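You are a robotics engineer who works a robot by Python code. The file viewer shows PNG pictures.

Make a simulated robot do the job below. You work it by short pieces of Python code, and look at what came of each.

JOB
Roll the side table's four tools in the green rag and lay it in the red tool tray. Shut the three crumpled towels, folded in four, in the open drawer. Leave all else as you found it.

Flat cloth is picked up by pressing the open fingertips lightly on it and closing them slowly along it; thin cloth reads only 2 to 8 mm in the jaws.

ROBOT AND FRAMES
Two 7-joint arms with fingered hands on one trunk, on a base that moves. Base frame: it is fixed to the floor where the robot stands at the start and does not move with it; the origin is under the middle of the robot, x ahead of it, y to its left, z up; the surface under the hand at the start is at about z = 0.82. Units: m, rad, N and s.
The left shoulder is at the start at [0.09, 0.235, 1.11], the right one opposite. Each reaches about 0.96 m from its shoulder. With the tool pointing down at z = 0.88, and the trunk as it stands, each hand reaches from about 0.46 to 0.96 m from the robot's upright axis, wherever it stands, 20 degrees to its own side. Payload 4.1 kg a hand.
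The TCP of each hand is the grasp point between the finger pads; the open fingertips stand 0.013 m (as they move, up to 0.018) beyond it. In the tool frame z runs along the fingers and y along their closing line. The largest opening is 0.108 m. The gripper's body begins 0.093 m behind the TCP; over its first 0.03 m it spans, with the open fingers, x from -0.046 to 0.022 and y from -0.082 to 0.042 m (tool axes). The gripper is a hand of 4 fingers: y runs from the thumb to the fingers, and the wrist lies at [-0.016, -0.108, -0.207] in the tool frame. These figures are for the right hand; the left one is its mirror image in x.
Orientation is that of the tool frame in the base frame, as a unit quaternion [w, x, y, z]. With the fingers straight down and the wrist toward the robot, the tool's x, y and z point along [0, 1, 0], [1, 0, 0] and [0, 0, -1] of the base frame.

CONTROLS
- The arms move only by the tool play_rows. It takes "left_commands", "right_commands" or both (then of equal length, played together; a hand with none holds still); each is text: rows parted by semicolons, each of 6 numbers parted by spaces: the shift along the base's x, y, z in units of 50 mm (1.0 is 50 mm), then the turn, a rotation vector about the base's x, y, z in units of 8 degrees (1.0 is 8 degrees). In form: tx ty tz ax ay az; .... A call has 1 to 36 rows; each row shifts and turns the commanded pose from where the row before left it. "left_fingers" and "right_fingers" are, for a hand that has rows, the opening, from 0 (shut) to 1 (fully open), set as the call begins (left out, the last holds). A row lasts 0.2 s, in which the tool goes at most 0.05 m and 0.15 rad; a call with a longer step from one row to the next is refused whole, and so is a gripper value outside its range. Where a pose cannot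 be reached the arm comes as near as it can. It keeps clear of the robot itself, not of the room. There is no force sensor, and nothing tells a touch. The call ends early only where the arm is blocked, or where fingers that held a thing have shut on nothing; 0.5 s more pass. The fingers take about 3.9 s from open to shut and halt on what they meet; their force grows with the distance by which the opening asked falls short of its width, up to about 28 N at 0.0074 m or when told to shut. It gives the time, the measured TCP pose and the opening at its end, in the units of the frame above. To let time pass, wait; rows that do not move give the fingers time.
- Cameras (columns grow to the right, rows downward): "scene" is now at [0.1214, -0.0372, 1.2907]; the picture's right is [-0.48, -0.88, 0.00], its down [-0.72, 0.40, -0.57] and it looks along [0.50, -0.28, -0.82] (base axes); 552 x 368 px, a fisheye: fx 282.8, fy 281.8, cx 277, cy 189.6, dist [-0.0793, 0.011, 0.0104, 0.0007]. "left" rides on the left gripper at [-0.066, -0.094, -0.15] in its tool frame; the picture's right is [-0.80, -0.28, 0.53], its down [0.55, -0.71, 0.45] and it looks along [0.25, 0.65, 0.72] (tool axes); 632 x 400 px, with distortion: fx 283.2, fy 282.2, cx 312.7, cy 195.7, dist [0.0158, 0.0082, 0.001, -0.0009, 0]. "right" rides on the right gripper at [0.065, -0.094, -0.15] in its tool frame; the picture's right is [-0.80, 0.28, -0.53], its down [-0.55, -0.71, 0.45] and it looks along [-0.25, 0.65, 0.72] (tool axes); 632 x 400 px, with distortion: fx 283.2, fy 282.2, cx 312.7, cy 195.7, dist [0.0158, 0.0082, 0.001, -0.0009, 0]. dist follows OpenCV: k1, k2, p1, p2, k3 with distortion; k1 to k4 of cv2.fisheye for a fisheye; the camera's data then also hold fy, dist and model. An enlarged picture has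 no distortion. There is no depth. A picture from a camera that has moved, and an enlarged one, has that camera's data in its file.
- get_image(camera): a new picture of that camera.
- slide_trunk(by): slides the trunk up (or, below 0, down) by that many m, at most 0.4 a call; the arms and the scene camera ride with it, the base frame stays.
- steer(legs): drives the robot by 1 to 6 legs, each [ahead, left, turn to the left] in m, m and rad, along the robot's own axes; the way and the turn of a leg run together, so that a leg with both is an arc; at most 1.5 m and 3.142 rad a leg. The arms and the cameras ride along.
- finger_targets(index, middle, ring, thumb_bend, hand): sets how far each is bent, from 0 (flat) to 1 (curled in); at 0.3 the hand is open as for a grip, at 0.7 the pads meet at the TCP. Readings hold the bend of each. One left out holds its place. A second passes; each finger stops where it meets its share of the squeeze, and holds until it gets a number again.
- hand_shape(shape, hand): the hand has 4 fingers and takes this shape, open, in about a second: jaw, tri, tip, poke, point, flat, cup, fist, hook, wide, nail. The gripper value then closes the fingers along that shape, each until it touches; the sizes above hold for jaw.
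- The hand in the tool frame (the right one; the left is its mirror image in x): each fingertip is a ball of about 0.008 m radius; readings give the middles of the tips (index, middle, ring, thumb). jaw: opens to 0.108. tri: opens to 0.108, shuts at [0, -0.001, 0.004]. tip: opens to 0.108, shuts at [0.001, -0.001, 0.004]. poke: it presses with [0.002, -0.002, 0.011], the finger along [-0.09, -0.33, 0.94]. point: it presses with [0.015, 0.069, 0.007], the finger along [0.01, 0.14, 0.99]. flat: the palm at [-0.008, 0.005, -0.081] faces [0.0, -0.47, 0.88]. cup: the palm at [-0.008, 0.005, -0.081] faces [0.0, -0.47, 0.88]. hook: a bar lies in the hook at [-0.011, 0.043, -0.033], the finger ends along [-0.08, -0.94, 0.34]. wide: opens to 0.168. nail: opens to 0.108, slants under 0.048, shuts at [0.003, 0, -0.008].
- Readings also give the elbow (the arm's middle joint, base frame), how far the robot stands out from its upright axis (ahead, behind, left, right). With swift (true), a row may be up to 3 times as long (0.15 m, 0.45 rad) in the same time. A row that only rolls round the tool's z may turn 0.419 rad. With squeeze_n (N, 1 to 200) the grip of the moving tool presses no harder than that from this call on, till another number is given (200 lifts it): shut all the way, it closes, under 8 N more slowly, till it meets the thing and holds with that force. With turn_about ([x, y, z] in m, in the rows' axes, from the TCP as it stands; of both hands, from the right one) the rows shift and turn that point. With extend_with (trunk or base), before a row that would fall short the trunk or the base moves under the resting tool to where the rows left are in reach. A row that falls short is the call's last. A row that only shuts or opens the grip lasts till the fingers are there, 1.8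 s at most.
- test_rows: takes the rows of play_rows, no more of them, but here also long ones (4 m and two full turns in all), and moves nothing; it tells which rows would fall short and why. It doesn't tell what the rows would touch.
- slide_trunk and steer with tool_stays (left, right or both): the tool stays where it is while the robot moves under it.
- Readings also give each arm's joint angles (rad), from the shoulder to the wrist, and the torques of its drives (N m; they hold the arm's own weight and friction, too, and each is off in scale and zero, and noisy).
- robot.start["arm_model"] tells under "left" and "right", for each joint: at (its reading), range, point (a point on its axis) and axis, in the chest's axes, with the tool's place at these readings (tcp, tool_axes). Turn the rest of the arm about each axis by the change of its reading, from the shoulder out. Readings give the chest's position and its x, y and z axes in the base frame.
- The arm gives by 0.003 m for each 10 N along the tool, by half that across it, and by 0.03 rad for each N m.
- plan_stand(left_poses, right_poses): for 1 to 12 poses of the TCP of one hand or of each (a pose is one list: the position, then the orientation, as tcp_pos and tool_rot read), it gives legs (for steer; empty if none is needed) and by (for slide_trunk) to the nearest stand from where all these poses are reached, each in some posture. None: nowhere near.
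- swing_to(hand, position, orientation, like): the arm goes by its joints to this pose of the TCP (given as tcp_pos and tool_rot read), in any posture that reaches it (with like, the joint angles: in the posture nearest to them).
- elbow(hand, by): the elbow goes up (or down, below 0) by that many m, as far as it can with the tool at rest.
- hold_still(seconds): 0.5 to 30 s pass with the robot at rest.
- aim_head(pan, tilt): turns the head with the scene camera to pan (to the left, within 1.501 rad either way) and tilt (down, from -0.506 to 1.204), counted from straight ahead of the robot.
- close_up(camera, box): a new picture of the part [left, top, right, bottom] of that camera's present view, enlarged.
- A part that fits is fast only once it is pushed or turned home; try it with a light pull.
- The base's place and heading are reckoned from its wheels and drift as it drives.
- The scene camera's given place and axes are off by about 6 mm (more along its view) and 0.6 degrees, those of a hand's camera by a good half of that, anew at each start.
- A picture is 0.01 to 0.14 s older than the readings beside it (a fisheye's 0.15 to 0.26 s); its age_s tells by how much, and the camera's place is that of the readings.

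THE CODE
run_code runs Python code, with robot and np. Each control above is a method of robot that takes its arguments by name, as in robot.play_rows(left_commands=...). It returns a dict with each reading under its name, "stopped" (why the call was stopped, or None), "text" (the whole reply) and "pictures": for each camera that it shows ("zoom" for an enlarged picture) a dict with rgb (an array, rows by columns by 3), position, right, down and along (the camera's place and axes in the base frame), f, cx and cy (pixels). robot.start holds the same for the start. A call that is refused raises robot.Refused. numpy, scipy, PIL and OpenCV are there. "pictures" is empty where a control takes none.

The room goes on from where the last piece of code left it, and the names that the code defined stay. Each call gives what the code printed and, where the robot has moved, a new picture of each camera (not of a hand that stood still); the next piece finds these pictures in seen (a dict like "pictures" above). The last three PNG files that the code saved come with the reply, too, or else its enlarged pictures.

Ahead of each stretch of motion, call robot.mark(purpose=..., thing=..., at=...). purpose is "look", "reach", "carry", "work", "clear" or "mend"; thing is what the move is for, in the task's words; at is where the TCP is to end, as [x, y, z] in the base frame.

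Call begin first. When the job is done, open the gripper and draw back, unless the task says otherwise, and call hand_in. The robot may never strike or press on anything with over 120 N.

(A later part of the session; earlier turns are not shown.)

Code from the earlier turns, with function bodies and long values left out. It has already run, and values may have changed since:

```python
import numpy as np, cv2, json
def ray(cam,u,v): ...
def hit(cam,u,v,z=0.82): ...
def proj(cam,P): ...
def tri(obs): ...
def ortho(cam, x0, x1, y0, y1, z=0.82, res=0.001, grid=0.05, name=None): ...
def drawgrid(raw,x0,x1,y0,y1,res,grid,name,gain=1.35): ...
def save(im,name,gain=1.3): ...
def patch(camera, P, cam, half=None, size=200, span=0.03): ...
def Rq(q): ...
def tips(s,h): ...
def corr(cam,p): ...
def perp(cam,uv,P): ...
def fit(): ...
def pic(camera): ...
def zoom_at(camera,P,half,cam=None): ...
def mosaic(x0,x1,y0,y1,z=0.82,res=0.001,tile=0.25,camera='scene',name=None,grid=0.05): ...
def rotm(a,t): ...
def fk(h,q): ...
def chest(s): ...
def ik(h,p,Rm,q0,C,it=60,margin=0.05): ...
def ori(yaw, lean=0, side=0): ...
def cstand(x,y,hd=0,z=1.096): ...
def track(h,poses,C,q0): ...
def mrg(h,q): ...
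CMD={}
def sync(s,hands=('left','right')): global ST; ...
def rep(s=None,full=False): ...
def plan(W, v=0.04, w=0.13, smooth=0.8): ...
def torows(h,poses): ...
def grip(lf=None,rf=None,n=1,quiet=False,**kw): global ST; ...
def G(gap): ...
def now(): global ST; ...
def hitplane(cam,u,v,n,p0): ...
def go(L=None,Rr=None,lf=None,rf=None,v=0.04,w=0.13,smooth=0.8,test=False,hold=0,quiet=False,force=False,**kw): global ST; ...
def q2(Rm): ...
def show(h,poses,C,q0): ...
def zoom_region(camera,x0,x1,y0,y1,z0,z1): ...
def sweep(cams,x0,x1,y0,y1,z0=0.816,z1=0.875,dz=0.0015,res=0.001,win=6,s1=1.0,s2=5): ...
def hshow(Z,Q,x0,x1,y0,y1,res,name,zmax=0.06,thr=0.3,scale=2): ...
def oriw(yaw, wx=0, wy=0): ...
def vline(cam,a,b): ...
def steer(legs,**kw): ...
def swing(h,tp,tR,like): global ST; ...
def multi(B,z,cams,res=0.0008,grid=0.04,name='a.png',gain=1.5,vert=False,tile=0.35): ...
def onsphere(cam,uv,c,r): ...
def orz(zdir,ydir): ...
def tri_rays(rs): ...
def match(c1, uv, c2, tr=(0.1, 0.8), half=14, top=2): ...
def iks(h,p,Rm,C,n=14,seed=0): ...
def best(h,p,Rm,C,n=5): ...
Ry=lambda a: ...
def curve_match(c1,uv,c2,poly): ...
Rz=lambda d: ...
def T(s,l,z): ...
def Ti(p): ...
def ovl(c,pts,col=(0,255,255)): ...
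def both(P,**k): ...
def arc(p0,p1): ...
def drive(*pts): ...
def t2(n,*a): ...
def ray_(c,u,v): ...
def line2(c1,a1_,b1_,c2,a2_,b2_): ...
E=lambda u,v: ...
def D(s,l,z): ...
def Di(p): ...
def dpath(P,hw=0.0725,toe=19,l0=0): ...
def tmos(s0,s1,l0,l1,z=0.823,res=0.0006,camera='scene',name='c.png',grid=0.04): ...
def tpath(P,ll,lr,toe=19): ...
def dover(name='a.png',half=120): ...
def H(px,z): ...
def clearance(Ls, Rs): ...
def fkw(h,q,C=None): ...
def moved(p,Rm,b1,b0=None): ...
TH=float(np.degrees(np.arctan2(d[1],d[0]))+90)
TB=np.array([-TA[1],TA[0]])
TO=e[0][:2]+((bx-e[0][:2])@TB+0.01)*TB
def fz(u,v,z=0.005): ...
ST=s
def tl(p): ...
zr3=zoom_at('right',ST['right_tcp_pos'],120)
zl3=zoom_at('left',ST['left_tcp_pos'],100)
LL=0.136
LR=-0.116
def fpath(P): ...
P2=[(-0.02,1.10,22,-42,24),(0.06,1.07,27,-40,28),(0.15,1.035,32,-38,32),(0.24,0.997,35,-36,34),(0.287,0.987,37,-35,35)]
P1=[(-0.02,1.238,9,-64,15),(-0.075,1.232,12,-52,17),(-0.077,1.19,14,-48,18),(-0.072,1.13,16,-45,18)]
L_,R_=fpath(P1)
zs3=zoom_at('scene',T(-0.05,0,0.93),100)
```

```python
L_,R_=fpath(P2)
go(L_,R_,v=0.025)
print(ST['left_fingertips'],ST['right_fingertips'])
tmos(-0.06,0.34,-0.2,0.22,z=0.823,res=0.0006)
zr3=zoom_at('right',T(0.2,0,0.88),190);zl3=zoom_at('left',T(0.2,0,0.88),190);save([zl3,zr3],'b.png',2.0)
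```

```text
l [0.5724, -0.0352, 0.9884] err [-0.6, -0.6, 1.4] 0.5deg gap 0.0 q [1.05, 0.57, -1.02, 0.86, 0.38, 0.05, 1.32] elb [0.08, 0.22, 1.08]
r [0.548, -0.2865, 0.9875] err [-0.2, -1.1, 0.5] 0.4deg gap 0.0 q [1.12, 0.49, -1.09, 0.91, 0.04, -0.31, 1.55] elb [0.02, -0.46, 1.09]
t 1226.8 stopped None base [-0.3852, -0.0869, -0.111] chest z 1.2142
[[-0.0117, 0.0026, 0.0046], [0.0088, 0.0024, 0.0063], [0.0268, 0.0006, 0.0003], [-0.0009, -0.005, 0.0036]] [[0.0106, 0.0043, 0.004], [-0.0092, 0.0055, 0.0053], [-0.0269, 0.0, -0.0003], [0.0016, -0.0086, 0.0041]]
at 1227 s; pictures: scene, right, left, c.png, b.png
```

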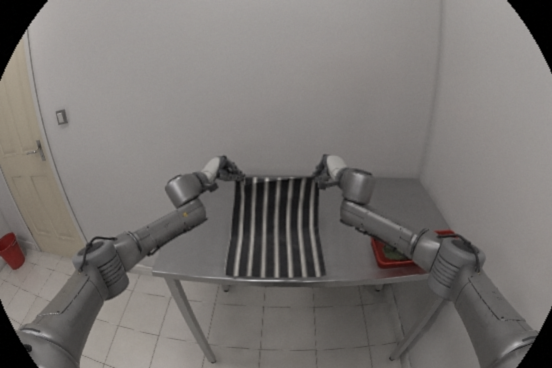

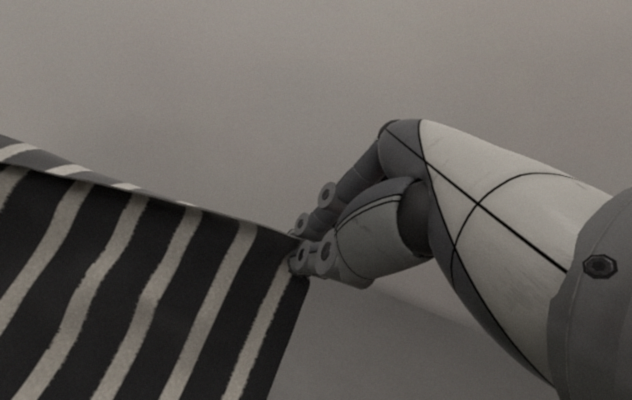

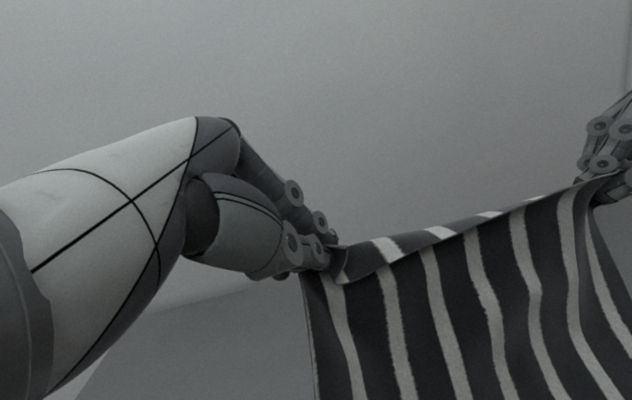

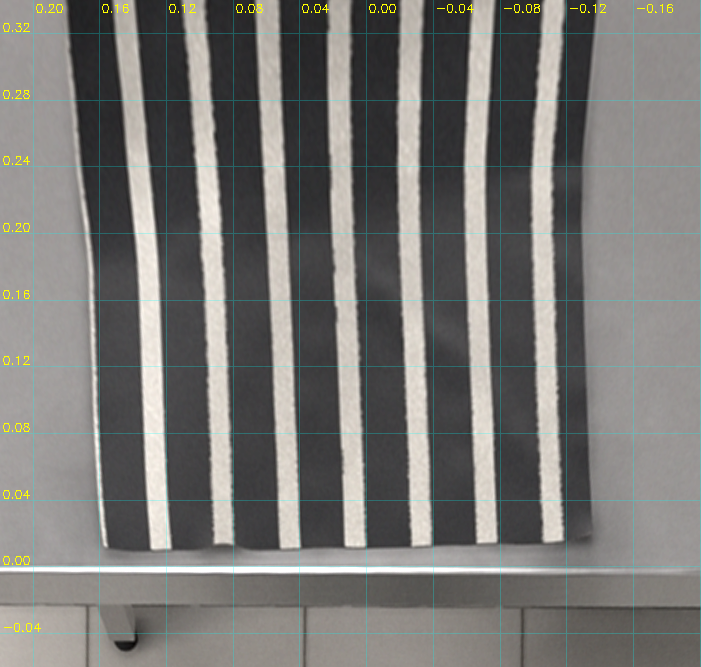

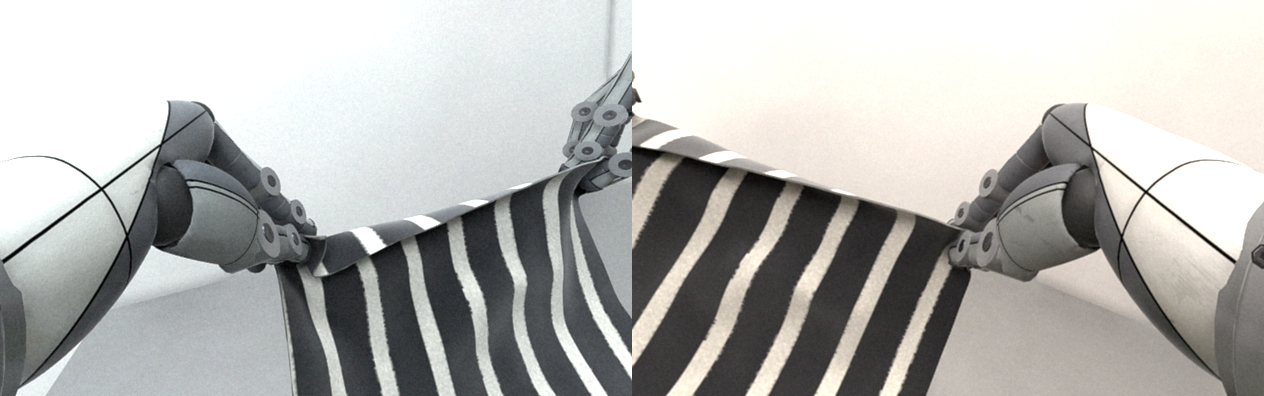

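```python
LL=0.139;LR=-0.115
P3=[(0.245,0.986,34,-38,35),(0.19,0.986,31,-42,35),(0.13,0.967,28,-47,35),(0.082,0.928,26,-52,35),(0.05,0.884,25,-55,35),(0.037,0.856,25,-55,35)]
L_,R_=fpath(P3)
R_[-1]=(T(0.039,LR,0.848),R_[-1][1]);R_[-2]=(T(0.051,LR,0.88),R_[-2][1])
for h,W in (('left',L_),('right',R_)):
    for (p,Rm),(q,e,P) in list(zip(W,track(h,W,chest(ST),np.array(ST[h+'_joint angles']))))[-2:]:
        P,A=fkw(h,q); print(h,q.round(2),'elb',Ti(P[3]),[Ti(P[5]+t*A[5]).round(3).tolist() for t in (-0.1,0,0.1)])
go(L_,R_,v=0.022,test=True)
```

```text
left [ 0.48  0.8  -0.84  1.58  0.3   0.05  1.46] elb [-0.3936  0.4682  0.981 ] [[-0.031, 0.373, 0.99], [-0.093, 0.318, 0.934], [-0.154, 0.262, 0.877]]
left [ 0.43  0.77 -0.83  1.55  0.28  0.08  1.42] elb [-0.4075  0.4619  0.9648] [[-0.043, 0.375, 0.959], [-0.106, 0.318, 0.906], [-0.168, 0.261, 0.852]]
right [ 0.58  0.68 -1.01  1.71 -0.43 -0.7   1.72] elb [-0.366  -0.4542  0.9701] [[-0.176, -0.195, 0.877], [-0.146, -0.201, 0.973], [-0.116, -0.207, 1.068]]
right [ 0.52  0.65 -0.99  1.66 -0.53 -0.65  1.75] elb [-0.385  -0.4471  0.9497] [[-0.187, -0.198, 0.845], [-0.158, -0.201, 0.941], [-0.129, -0.204, 1.036]]
17 rows: every row is in reach
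at 1227 s; pictures: scene
```

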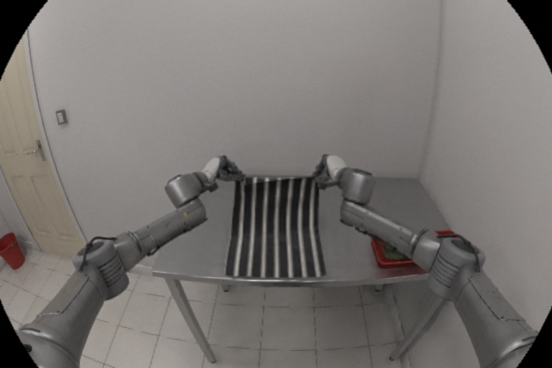

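```python
robot.mark(purpose='work',thing='black towel',at=L_[-1][0].tolist())
go(L_,R_,v=0.022)
tmos(-0.06,0.28,-0.2,0.22,z=0.825,res=0.0006)
zr3=zoom_at('right',T(0.04,-0.06,0.84),150);zl3=zoom_at('left',T(0.04,0.1,0.84),120);save([zl3,zr3],'b.png',2.0)
```

```text
l [0.3235, -0.0076, 0.8577] err [-1.0, -0.5, 1.7] 0.2deg gap 0.0 q [0.43, 0.78, -0.82, 1.58, 0.3, 0.06, 1.4] elb [-0.09, 0.36, 0.97]
r [0.3018, -0.2614, 0.8489] err [0.3, -1.3, 0.9] 0.5deg gap 0.0 q [0.53, 0.66, -1.01, 1.67, -0.52, -0.67, 1.76] elb [-0.15, -0.55, 0.96]
t 1232.0 stopped None base [-0.3852, -0.0869, -0.111] chest z 1.2145
at 1232 s; pictures: scene, right, left, c.png, b.png
```

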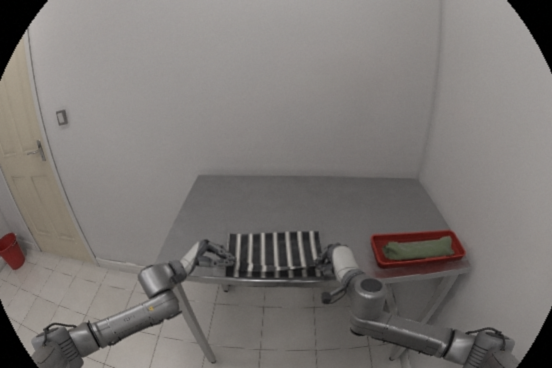

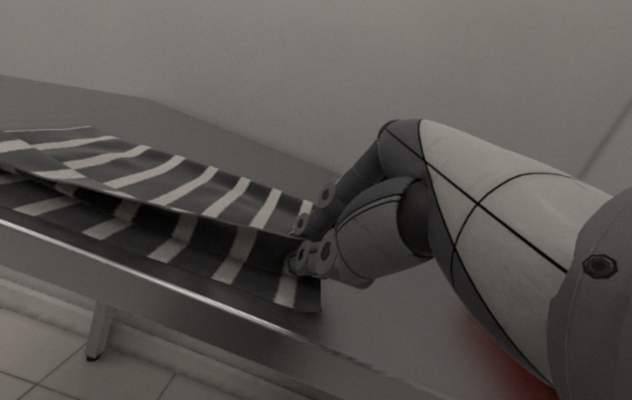

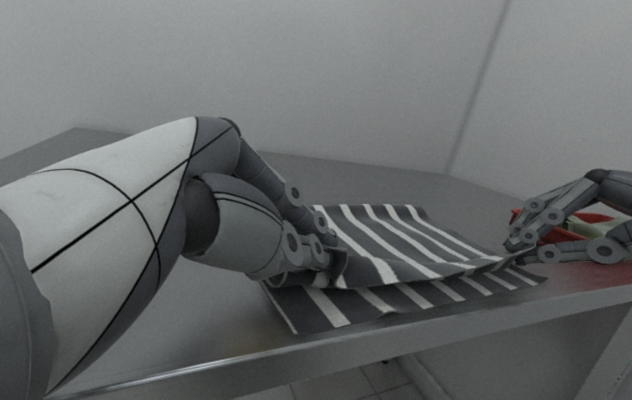

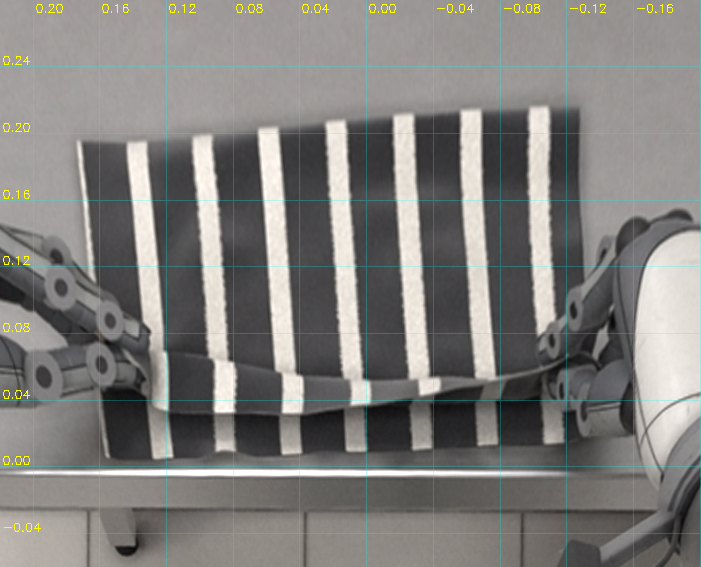

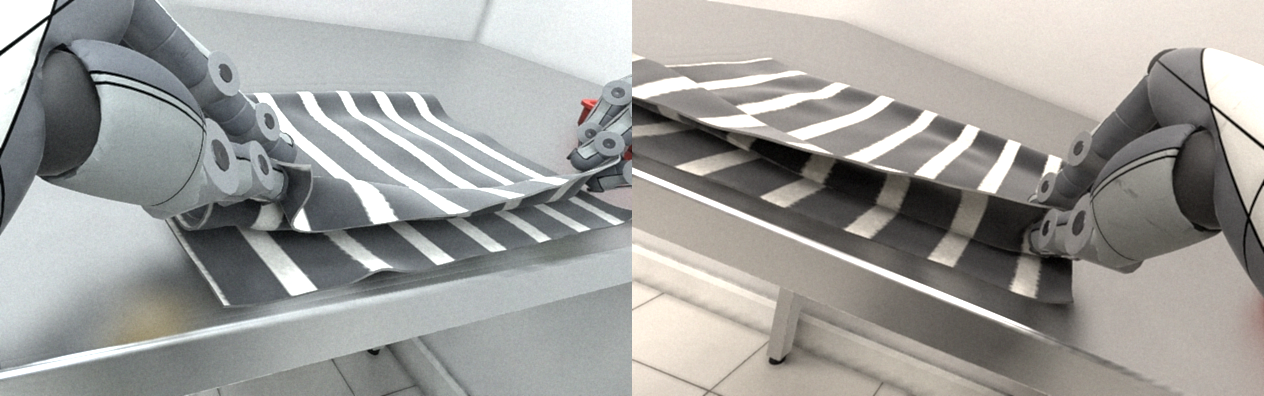

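```python
robot.mark(purpose='clear',thing='black towel',at=T(-0.02,0.19,0.90).tolist())
grip(G(0.02),G(0.02),quiet=True)
RLf=CMD['left'][1];RRf=CMD['right'][1]
WL=[(T(0.022,0.148,0.857),RLf),(T(0.004,0.172,0.863),RLf),(T(-0.005,0.185,0.91),ori(TH-5,20,-42))]
WR=[(T(0.02,-0.119,0.848),RRf),(T(-0.003,-0.128,0.856),RRf),(T(-0.04,-0.145,0.89),ori(TH,42,20))]
go(WL,WR,v=0.013)
tmos(-0.06,0.28,-0.2,0.22,z=0.825,res=0.0006)
zr3=zoom_at('right',T(0.04,-0.0,0.83),170);zl3=zoom_at('left',T(0.04,0.08,0.83),150);save([zl3,zr3],'b.png',2.0)
```

```text
l [0.2865, 0.0427, 0.9118] err [-0.7, -0.1, 1.8] 0.5deg gap 0.0213 q [0.48, 1.09, -0.91, 1.87, 0.25, -0.17, 1.58] elb [-0.1, 0.44, 1.06]
r [0.22, -0.2836, 0.8907] err [0.0, -1.4, 0.7] 0.6deg gap 0.0201 q [0.34, 0.78, -0.94, 1.94, -0.72, -0.73, 1.79] elb [-0.22, -0.59, 0.95]
t 1235.7 stopped None base [-0.3852, -0.0869, -0.111] chest z 1.2156
at 1236 s; pictures: scene, right, left, c.png, b.png
```

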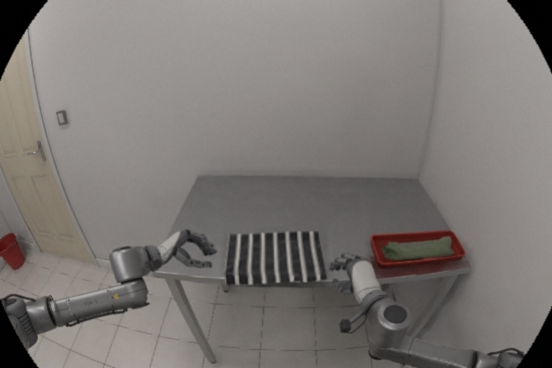

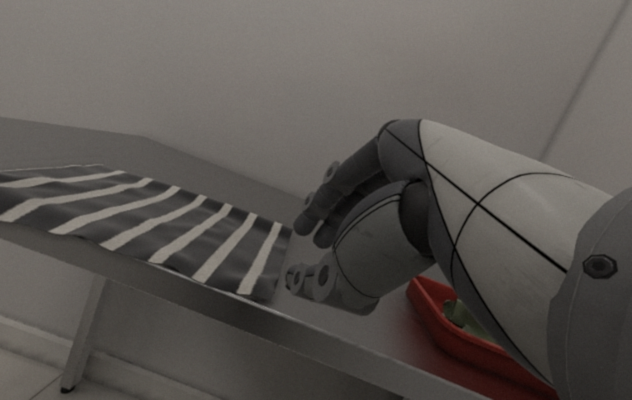

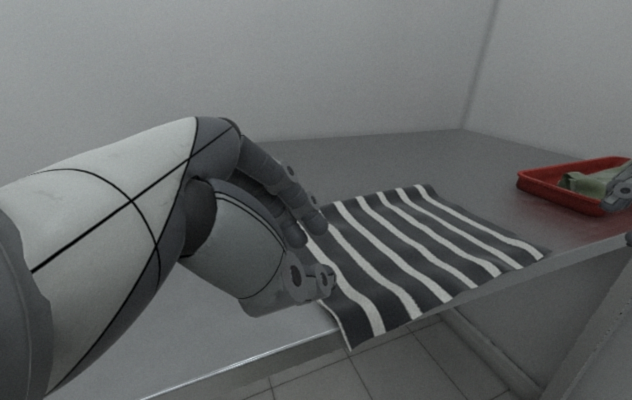

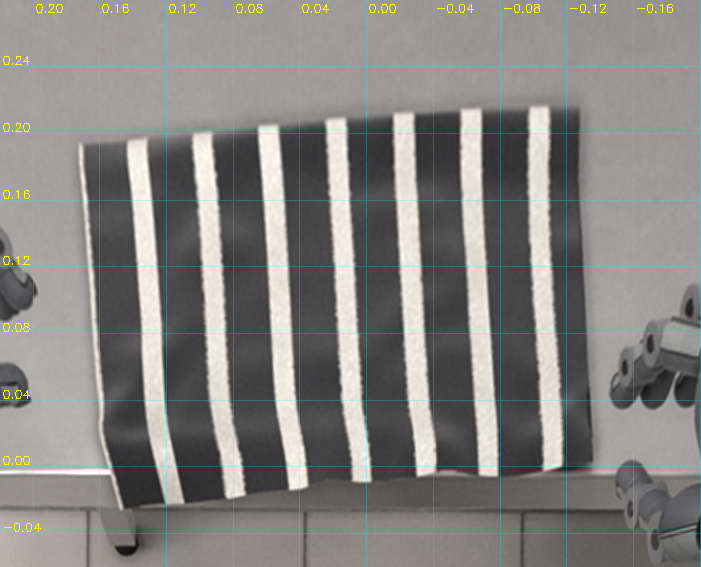

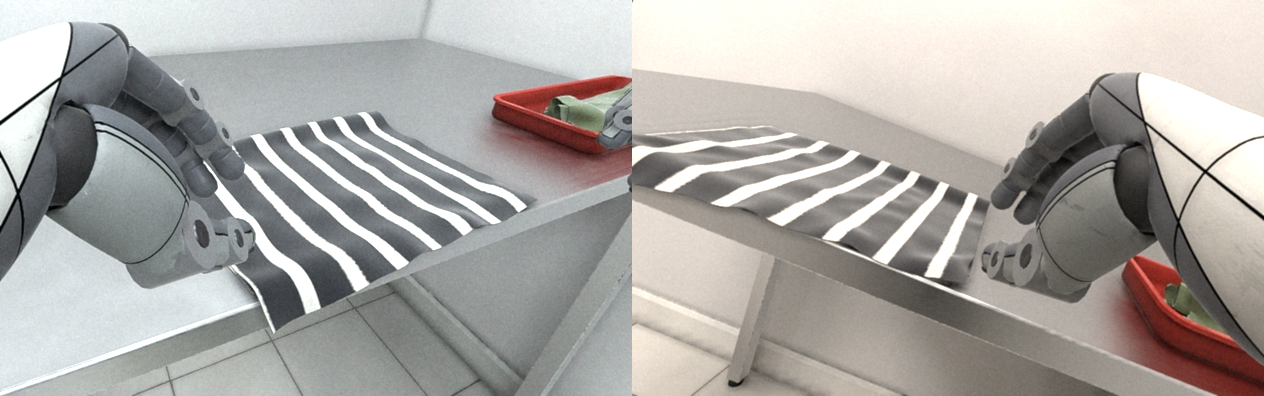

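```python
RL=ori(TH,88,-19);RR=ori(TH,88,19)
robot.mark(purpose='reach',thing='black towel',at=T(0.098,-0.006,0.8305).tolist())
WL=[(T(0.05,0.10,0.91),ori(TH-30,10,-20)),(T(0.09,0.015,0.885),ori(TH-57,3,-3)),(T(0.098,-0.006,0.85),ori(TH-62,1))]
WR=[(T(-0.075,-0.135,0.87),ori(TH,58,20)),(T(-0.105,-0.115,0.84),ori(TH,76,19)),(T(-0.115,-0.10,0.825),ori(TH,84,19))]
show('left',WL+[(T(0.16,0.0,0.83),ori(TH-20,1)),(T(0.12,0.01,0.83),ori(TH+24,1))],chest(ST),np.array(ST['left_joint angles']))
go(WL,WR,lf=G(0.09),rf=G(0.06),v=0.022,w=0.1,quiet=True)
go([(T(0.098,-0.006,0.8305),ori(TH-62,1))],None,v=0.006,hold=1)
print([Ti(p) for p in tips(ST,'left')])
tmos(-0.06,0.28,-0.2,0.22,z=0.825,res=0.0006)
```

```text
l [ 0.33 -0.05  0.91] err 0.000 [ 1.39  0.98 -1.86  1.67  0.68 -0.08  1.38] elb [0.06 0.33 1.23]
l [ 0.37 -0.14  0.88] err 0.000 [ 1.72  0.52 -2.43  1.29  0.75  0.3   1.34] elb [0.11 0.14 1.29]
l [ 0.37 -0.16  0.85] err 0.000 [ 1.67  0.4  -2.48  1.13  0.69  0.36  1.37] elb [0.11 0.11 1.26]
l [ 0.43 -0.16  0.83] err 0.000 [ 1.65  0.28 -2.46  1.07  1.11 -0.16  1.6 ] elb [0.11 0.06 1.24]
l [ 0.39 -0.14  0.83] err 0.000 [ 1.56  0.31 -2.06  1.23  1.07 -0.99  2.04] elb [0.11 0.07 1.21]
l [0.3703, -0.1588, 0.8333] err [-0.7, -1.4, 2.8] 0.3deg gap 0.0897 q [1.65, 0.4, -2.47, 1.14, 0.74, 0.34, 1.31] elb [0.12, 0.1, 1.25]
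r [0.149, -0.2317, 0.8264] err [-0.8, -1.6, 1.4] 0.4deg gap 0.0585 q [0.22, 0.55, -0.99, 1.4, -2.13, -1.13, 2.67] elb [-0.26, -0.52, 0.89]
t 1241.0 stopped None base [-0.3852, -0.0869, -0.111] chest z 1.2152
[array([ 0.1148, -0.0575,  0.8303]), array([ 0.1315, -0.0488,  0.8304]), array([ 0.1461, -0.0415,  0.834 ]), array([0.0776, 0.0417, 0.8294])]
at 1241 s; pictures: scene, right, left, c.png
```

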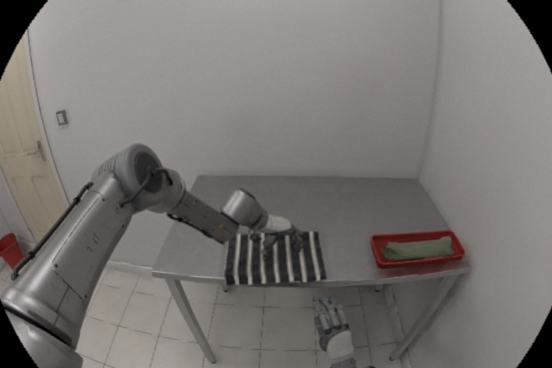

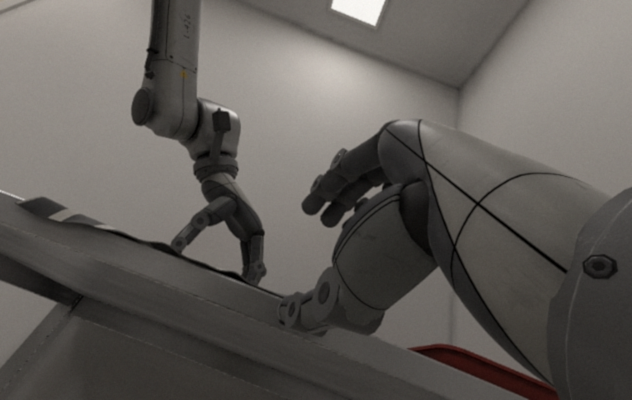

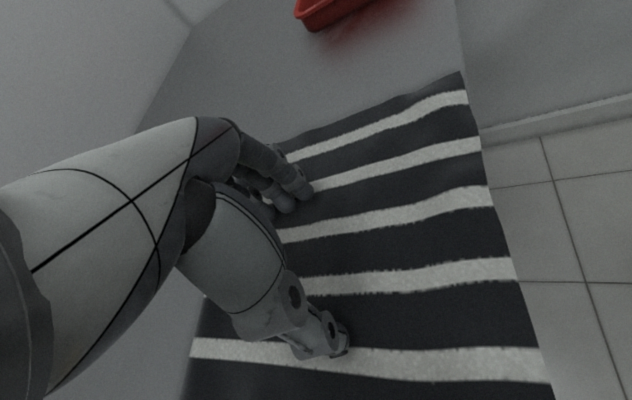

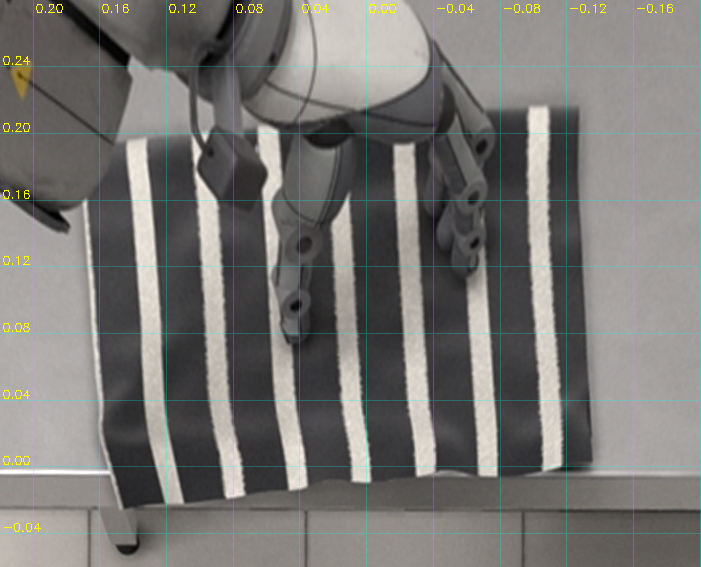

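```python
def spin(th):
    f=th/86.3;a=np.radians(th)
    c=np.array([0.098+0.003*f+0.05*np.sin(np.pi*f),0.014-0.004*f])+np.array([0.02*np.sin(a),-0.02*np.cos(a)])
    return (T(c[0],c[1],0.8305),ori(TH-62+th,1))
robot.mark(purpose='work',thing='black towel',at=spin(86.3)[0].tolist())
go([spin(t) for t in (10,20,32,44,56,68,78)],None,v=0.012,w=0.075)
print([Ti(p) for p in tips(ST,'left')])
tmos(-0.08,0.32,-0.2,0.22,z=0.825,res=0.0006)
```

```text
l [0.4087, -0.1507, 0.8337] err [-0.4, -1.8, 3.2] 0.3deg gap 0.0692 q [1.57, 0.33, -2.08, 1.21, 1.04, -0.88, 1.94] elb [0.11, 0.08, 1.22]
r [0.1489, -0.2319, 0.8265] err [-0.9, -1.8, 1.5] 0.4deg gap 0.0585 q [0.21, 0.54, -0.98, 1.4, -2.15, -1.12, 2.68] elb [-0.26, -0.52, 0.89]
t 1245.4 stopped None base [-0.3852, -0.0869, -0.111] chest z 1.2165
[array([0.1776, 0.0072, 0.8307]), array([0.1714, 0.0246, 0.8301]), array([0.1621, 0.0403, 0.8347]), array([ 0.0909, -0.0031,  0.8304])]
at 1245 s; pictures: scene, left, c.png
```

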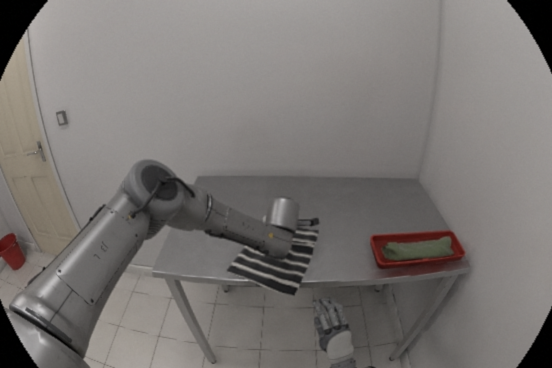

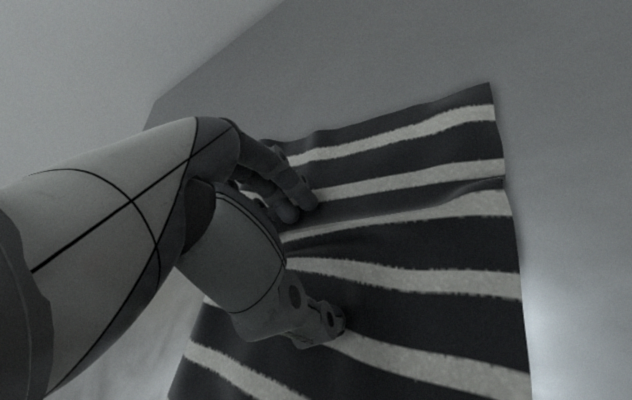

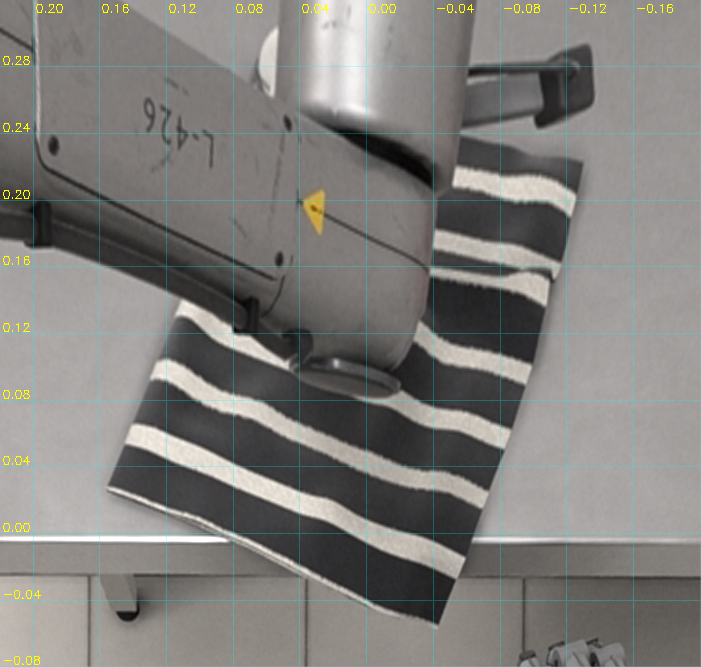

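```python
go([spin(84),(T(0.124,0.008,0.831),ori(TH+28,1))],None,lf=G(0.1),v=0.004,w=0.05,hold=2)
print([Ti(p) for p in tips(ST,'left')])
tmos(-0.08,0.32,-0.2,0.22,z=0.825,res=0.0006)
```

```text
l [0.3975, -0.1478, 0.8342] err [-0.7, -1.8, 3.2] 0.2deg gap 0.0908 q [1.58, 0.29, -2.06, 1.21, 1.12, -1.02, 2.08] elb [0.11, 0.06, 1.22]
r [0.1495, -0.2318, 0.8258] err [-0.3, -1.7, 0.8] 0.4deg gap 0.0585 q [0.21, 0.54, -0.98, 1.4, -2.15, -1.12, 2.68] elb [-0.26, -0.52, 0.89]
t 1247.6 stopped None base [-0.3852, -0.0869, -0.111] chest z 1.2161
[array([0.1714, 0.0207, 0.8296]), array([0.1654, 0.0389, 0.8307]), array([0.1521, 0.0519, 0.8354]), array([ 0.0781, -0.0114,  0.8294])]
at 1248 s; pictures: scene, left, c.png
```

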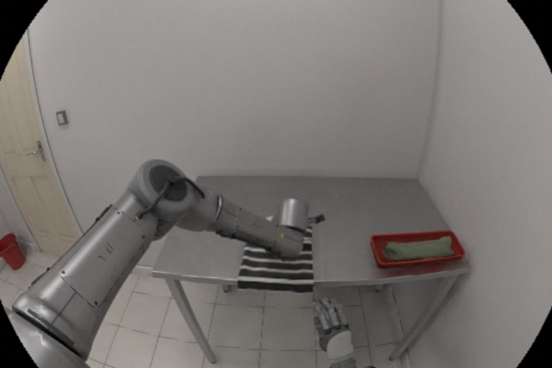

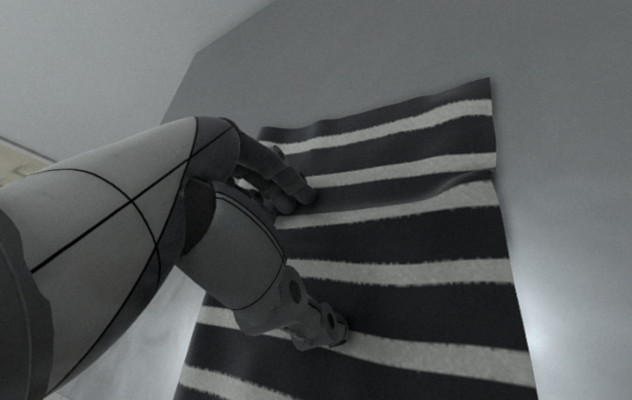

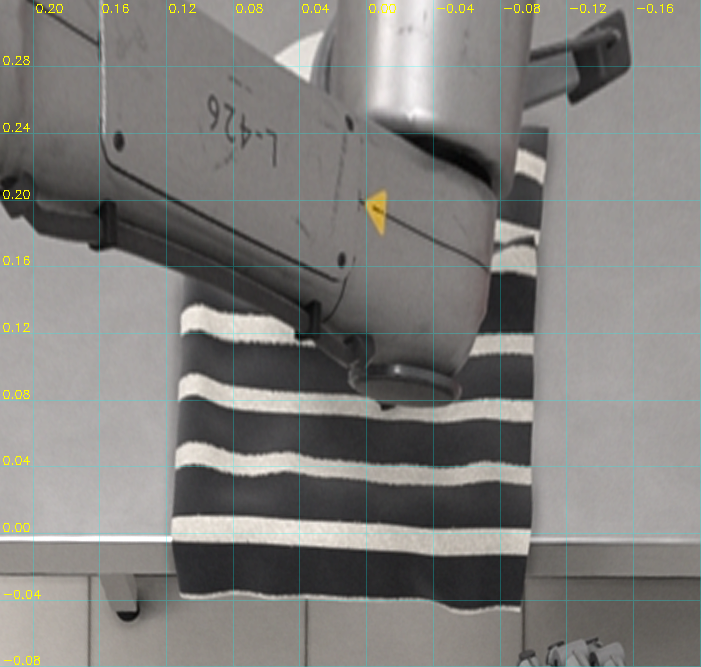

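```python
go([(T(0.111,0.008,0.831),ori(TH+29.5,1))],None,v=0.005,quiet=True)
ll=0.085;lr=-0.056
robot.mark(purpose='reach',thing='black towel',at=T(-0.018,ll,0.829).tolist())
WL=[(T(0.111,0.008,0.855),ori(TH+28,2)),(T(0.06,0.035,0.915),ori(TH+16,22,-6)),(T(-0.04,0.07,0.93),ori(TH+5,50,-13)),(T(-0.10,0.083,0.875),ori(TH,74,-18)),(T(-0.10,ll,0.812),RL)]
WR=[(T(-0.115,-0.10,0.825),ori(TH,84,19)),(T(-0.113,-0.095,0.823),ori(TH,85,19)),(T(-0.11,-0.085,0.82),ori(TH,86,19)),(T(-0.105,-0.07,0.816),ori(TH,87,19)),(T(-0.10,lr,0.812),RR)]
show('left',WL,chest(ST),np.array(ST['left_joint angles']))
go(WL[:1],WR[:1],v=0.012,quiet=True)
go(WL[1:],WR[1:],lf=G(0.075),rf=G(0.075),v=0.03,w=0.12)
tmos(-0.08,0.32,-0.2,0.22,z=0.825,res=0.0006)
zl=zoom_at('right',T(-0.02,0.06,0.82),90); zr=zoom_at('left',T(-0.025,-0.04,0.82),90)
save([zl,zr],'a.png',2.0)
```

```text
l [ 0.39 -0.14  0.86] err 0.000 [ 1.6   0.34 -2.03  1.3   1.08 -1.08  2.11] elb [0.11 0.08 1.23]
l [ 0.34 -0.11  0.92] err 0.000 [ 1.64  0.57 -2.12  1.81  0.42 -1.28  2.48] elb [0.11 0.16 1.27]
l [ 0.24 -0.07  0.93] err 0.000 [ 1.35  0.73 -2.2   2.03 -0.47 -1.7   2.53] elb [0.09 0.25 1.18]
l [ 0.18 -0.05  0.88] err 0.000 [ 1.    0.68 -2.15  1.68 -1.12 -1.83  2.54] elb [0.04 0.28 1.06]
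l [ 0.18 -0.05  0.81] err 0.000 [ 0.81  0.53 -2.06  1.22 -1.32 -1.89  2.67] elb [0.   0.25 0.98]
l [0.1823, -0.0477, 0.8129] err [-0.5, -0.3, 0.9] 0.2deg gap 0.0752 q [0.68, 0.59, -1.8, 1.23, -1.53, -1.73, 2.64] elb [-0.03, 0.27, 0.96]
r [0.1689, -0.1886, 0.8131] err [-0.1, -0.8, 1.1] 0.4deg gap 0.0733 q [0.27, 0.41, -0.99, 1.22, -2.22, -1.2, 2.71] elb [-0.23, -0.47, 0.87]
t 1255.7 stopped None base [-0.3852, -0.0869, -0.111] chest z 1.2152
at 1256 s; pictures: scene, right, left, c.png, a.png
```

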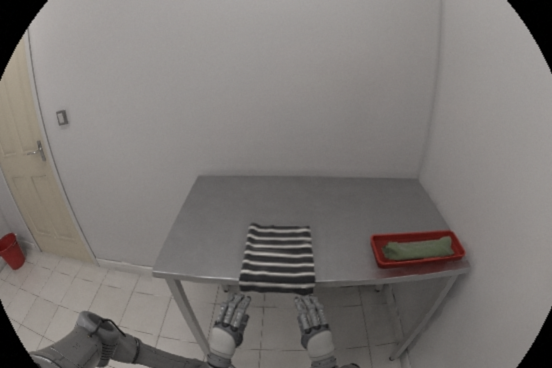

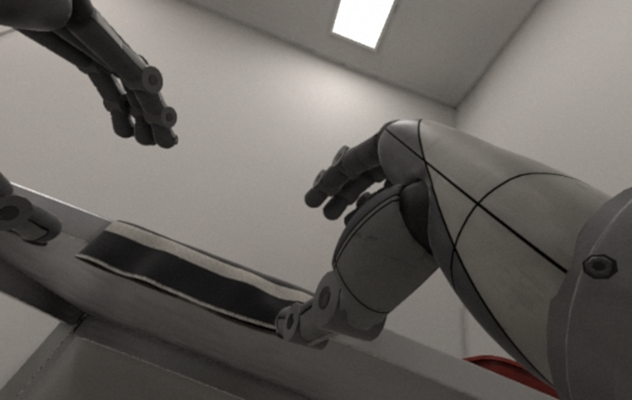

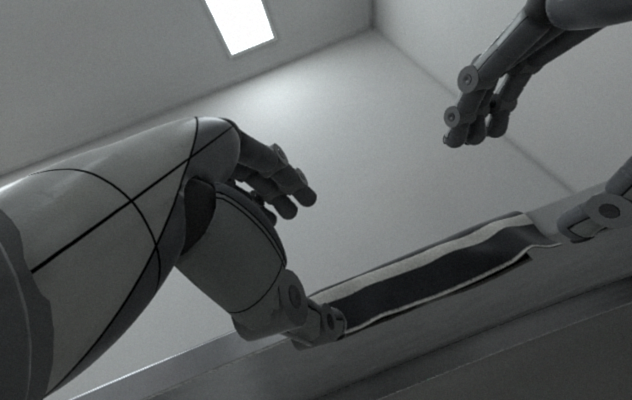

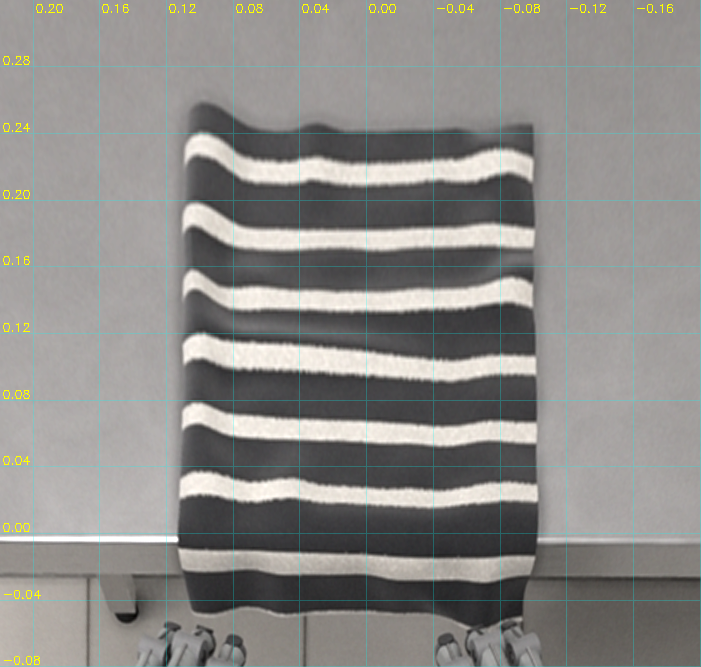

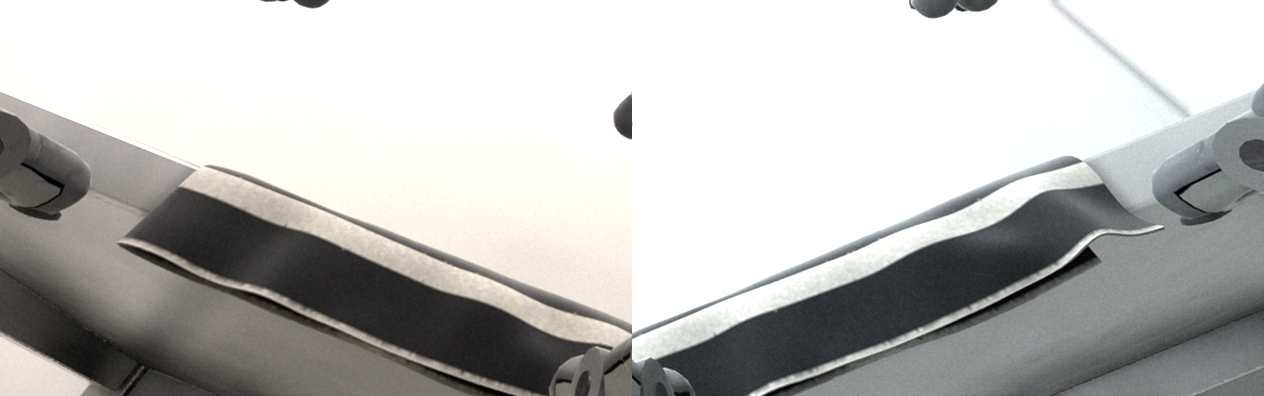

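```python
cl=pic('left');cr=pic('right');zsx=zoom_at('scene',T(-0.02,0,0.8),55);save(zsx,'b.png',1.8)
def onl(cam,u,v,l):
    o,d=ray(cam,u,v);t=(l-(o[:2]-TO)@TB)/(d[:2]@TB);return Ti(o+t*d)
print('left corner',[onl(zl,119,243,l).tolist() for l in (0.105,0.11,0.115)])
print('right top corner',[onl(zr,531,228,l).tolist() for l in (-0.095,-0.102)])
print('right low corner',[onl(zr,469,260,l).tolist() for l in (-0.07,-0.08,-0.09)])
print('table edge',onl(zl,200,168,0.112),onl(zr,455,161,-0.102))
print([Ti(p) for p in tips(ST,'left')])
```

```text
left corner [[-0.0252, 0.105, 0.7775], [-0.0171, 0.11, 0.7792], [-0.009, 0.115, 0.781]]
right top corner [[-0.0262, -0.095, 0.7805], [-0.016, -0.102, 0.7828]]
right low corner [[-0.0249, -0.07, 0.7786], [-0.0077, -0.08, 0.7824], [0.0096, -0.09, 0.7861]]
table edge [-0.0082  0.112   0.819 ] [-0.0118 -0.102   0.8184]
[array([-0.099 ,  0.0752,  0.8576]), array([-0.0916,  0.0931,  0.8584]), array([-0.0898,  0.1106,  0.8579]), array([-0.0978,  0.0886,  0.7671])]
at 1256 s; pictures: b.png
```

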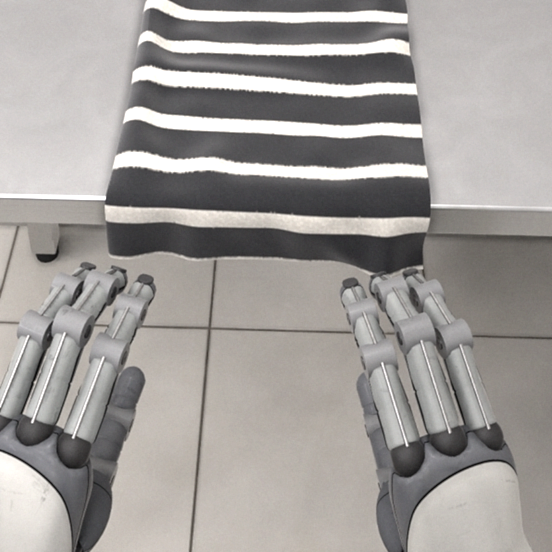

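```python
ll=0.084;lr=-0.055
both([(-0.06,0.808),(-0.03,0.807),(0.002,0.808)],v=0.016,quiet=True)
both([(0.001,0.826),(-0.018,0.83),(-0.02,0.848)],v=0.007)
for h in ('left','right'): print([Ti(p) for p in tips(ST,h)])
zl=zoom_at('right',T(-0.02,0.07,0.82),80); zr=zoom_at('left',T(-0.025,-0.05,0.82),80)
save([zl,zr],'a.png',2.0)
tmos(-0.08,0.32,-0.2,0.22,z=0.825,res=0.0006)
```

```text
l [0.2622, -0.0564, 0.8484] err [-0.1, -0.1, 0.4] 0.2deg gap 0.0752 q [0.78, 0.59, -1.75, 1.17, -1.47, -1.61, 2.72] elb [0.0, 0.26, 0.99]
r [0.2484, -0.1958, 0.849] err [-0.3, -1.2, 1.0] 0.4deg gap 0.0733 q [0.4, 0.39, -0.93, 1.15, -2.17, -1.11, 2.76] elb [-0.18, -0.46, 0.89]
t 1260.3 stopped None base [-0.3852, -0.0869, -0.111] chest z 1.2147
[array([-0.0187,  0.0744,  0.8931]), array([-0.0112,  0.0923,  0.8939]), array([-0.0094,  0.1098,  0.8934]), array([-0.0174,  0.0877,  0.8026])]
[array([-0.0174, -0.0463,  0.8941]), array([-0.0117, -0.0643,  0.8936]), array([-0.0091, -0.0822,  0.8942]), array([-0.0168, -0.0604,  0.8044])]
at 1260 s; pictures: scene, right, left, a.png, c.png
```

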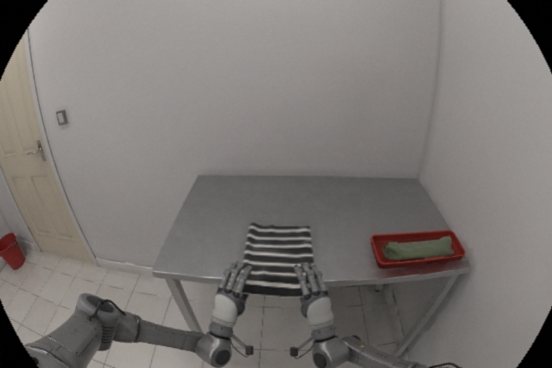

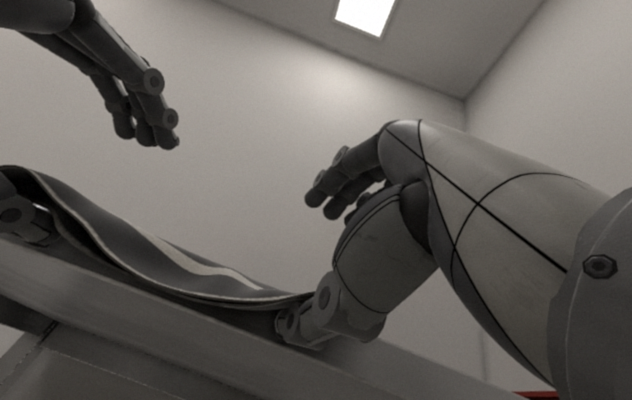

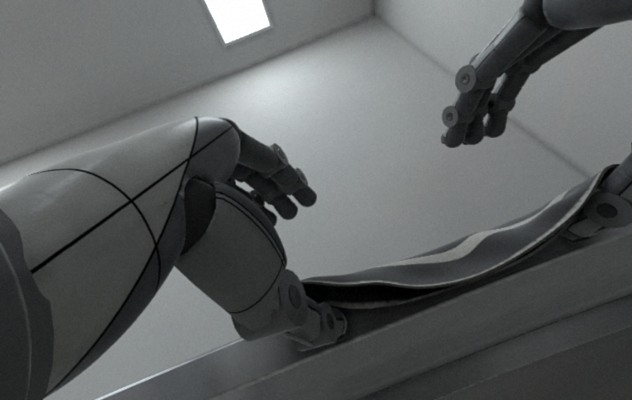

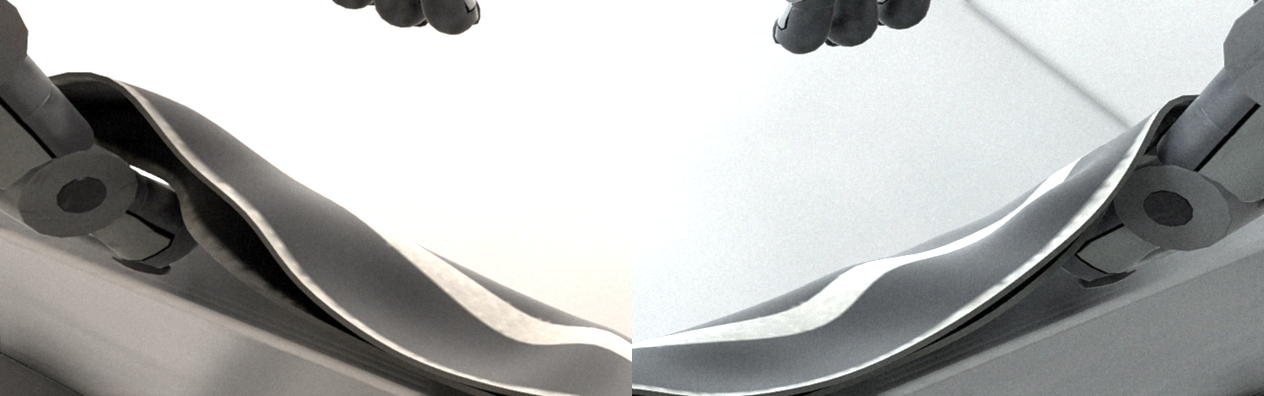

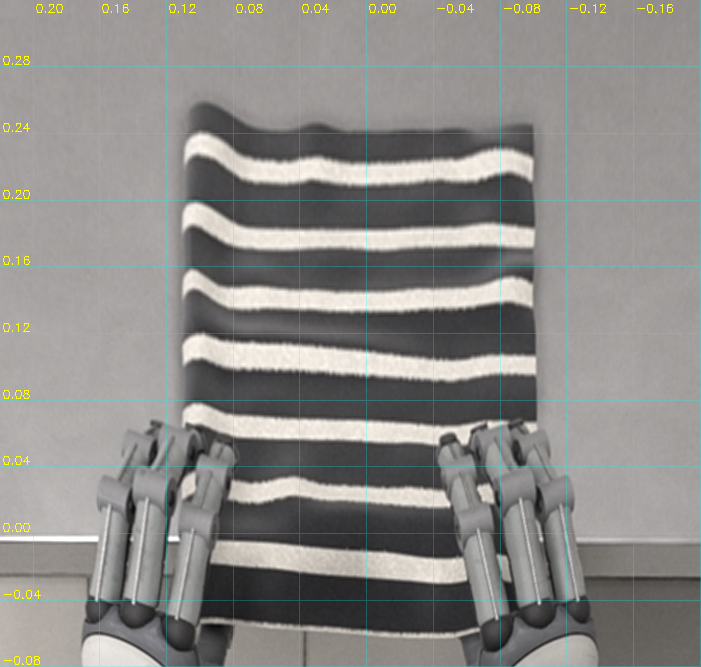

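```python
both([(-0.021,0.829)],v=0.002,lf=0,rf=0,squeeze_n=12,hold=4)
print(ST['left_fingertips'],ST['right_fingertips'])
zl=zoom_at('right',T(-0.02,0.07,0.825),80); zr=zoom_at('left',T(-0.025,-0.05,0.825),80)
save([zl,zr],'a.png',2.0)
tmos(-0.08,0.32,-0.2,0.22,z=0.825,res=0.0006)
```

```text
l [0.2613, -0.0565, 0.8303] err [-0.1, -0.3, 1.3] 0.2deg gap 0.0 q [0.76, 0.56, -1.74, 1.1, -1.48, -1.62, 2.75] elb [-0.0, 0.26, 0.98]
r [0.2474, -0.1955, 0.8299] err [-0.3, -1.0, 0.9] 0.4deg gap 0.0 q [0.41, 0.37, -0.95, 1.08, -2.19, -1.15, 2.79] elb [-0.17, -0.46, 0.89]
t 1267.0 stopped None base [-0.3852, -0.0869, -0.111] chest z 1.2147
[[-0.009, 0.0029, 0.0048], [0.0102, 0.002, 0.0054], [0.0275, 0.0, -0.0005], [-0.0002, -0.0125, 0.0039]] [[0.0081, 0.003, 0.0055], [-0.01, 0.0023, 0.0048], [-0.0271, 0.0, 0.0002], [0.0012, -0.0097, 0.0043]]
at 1267 s; pictures: scene, right, left, a.png, c.png
```

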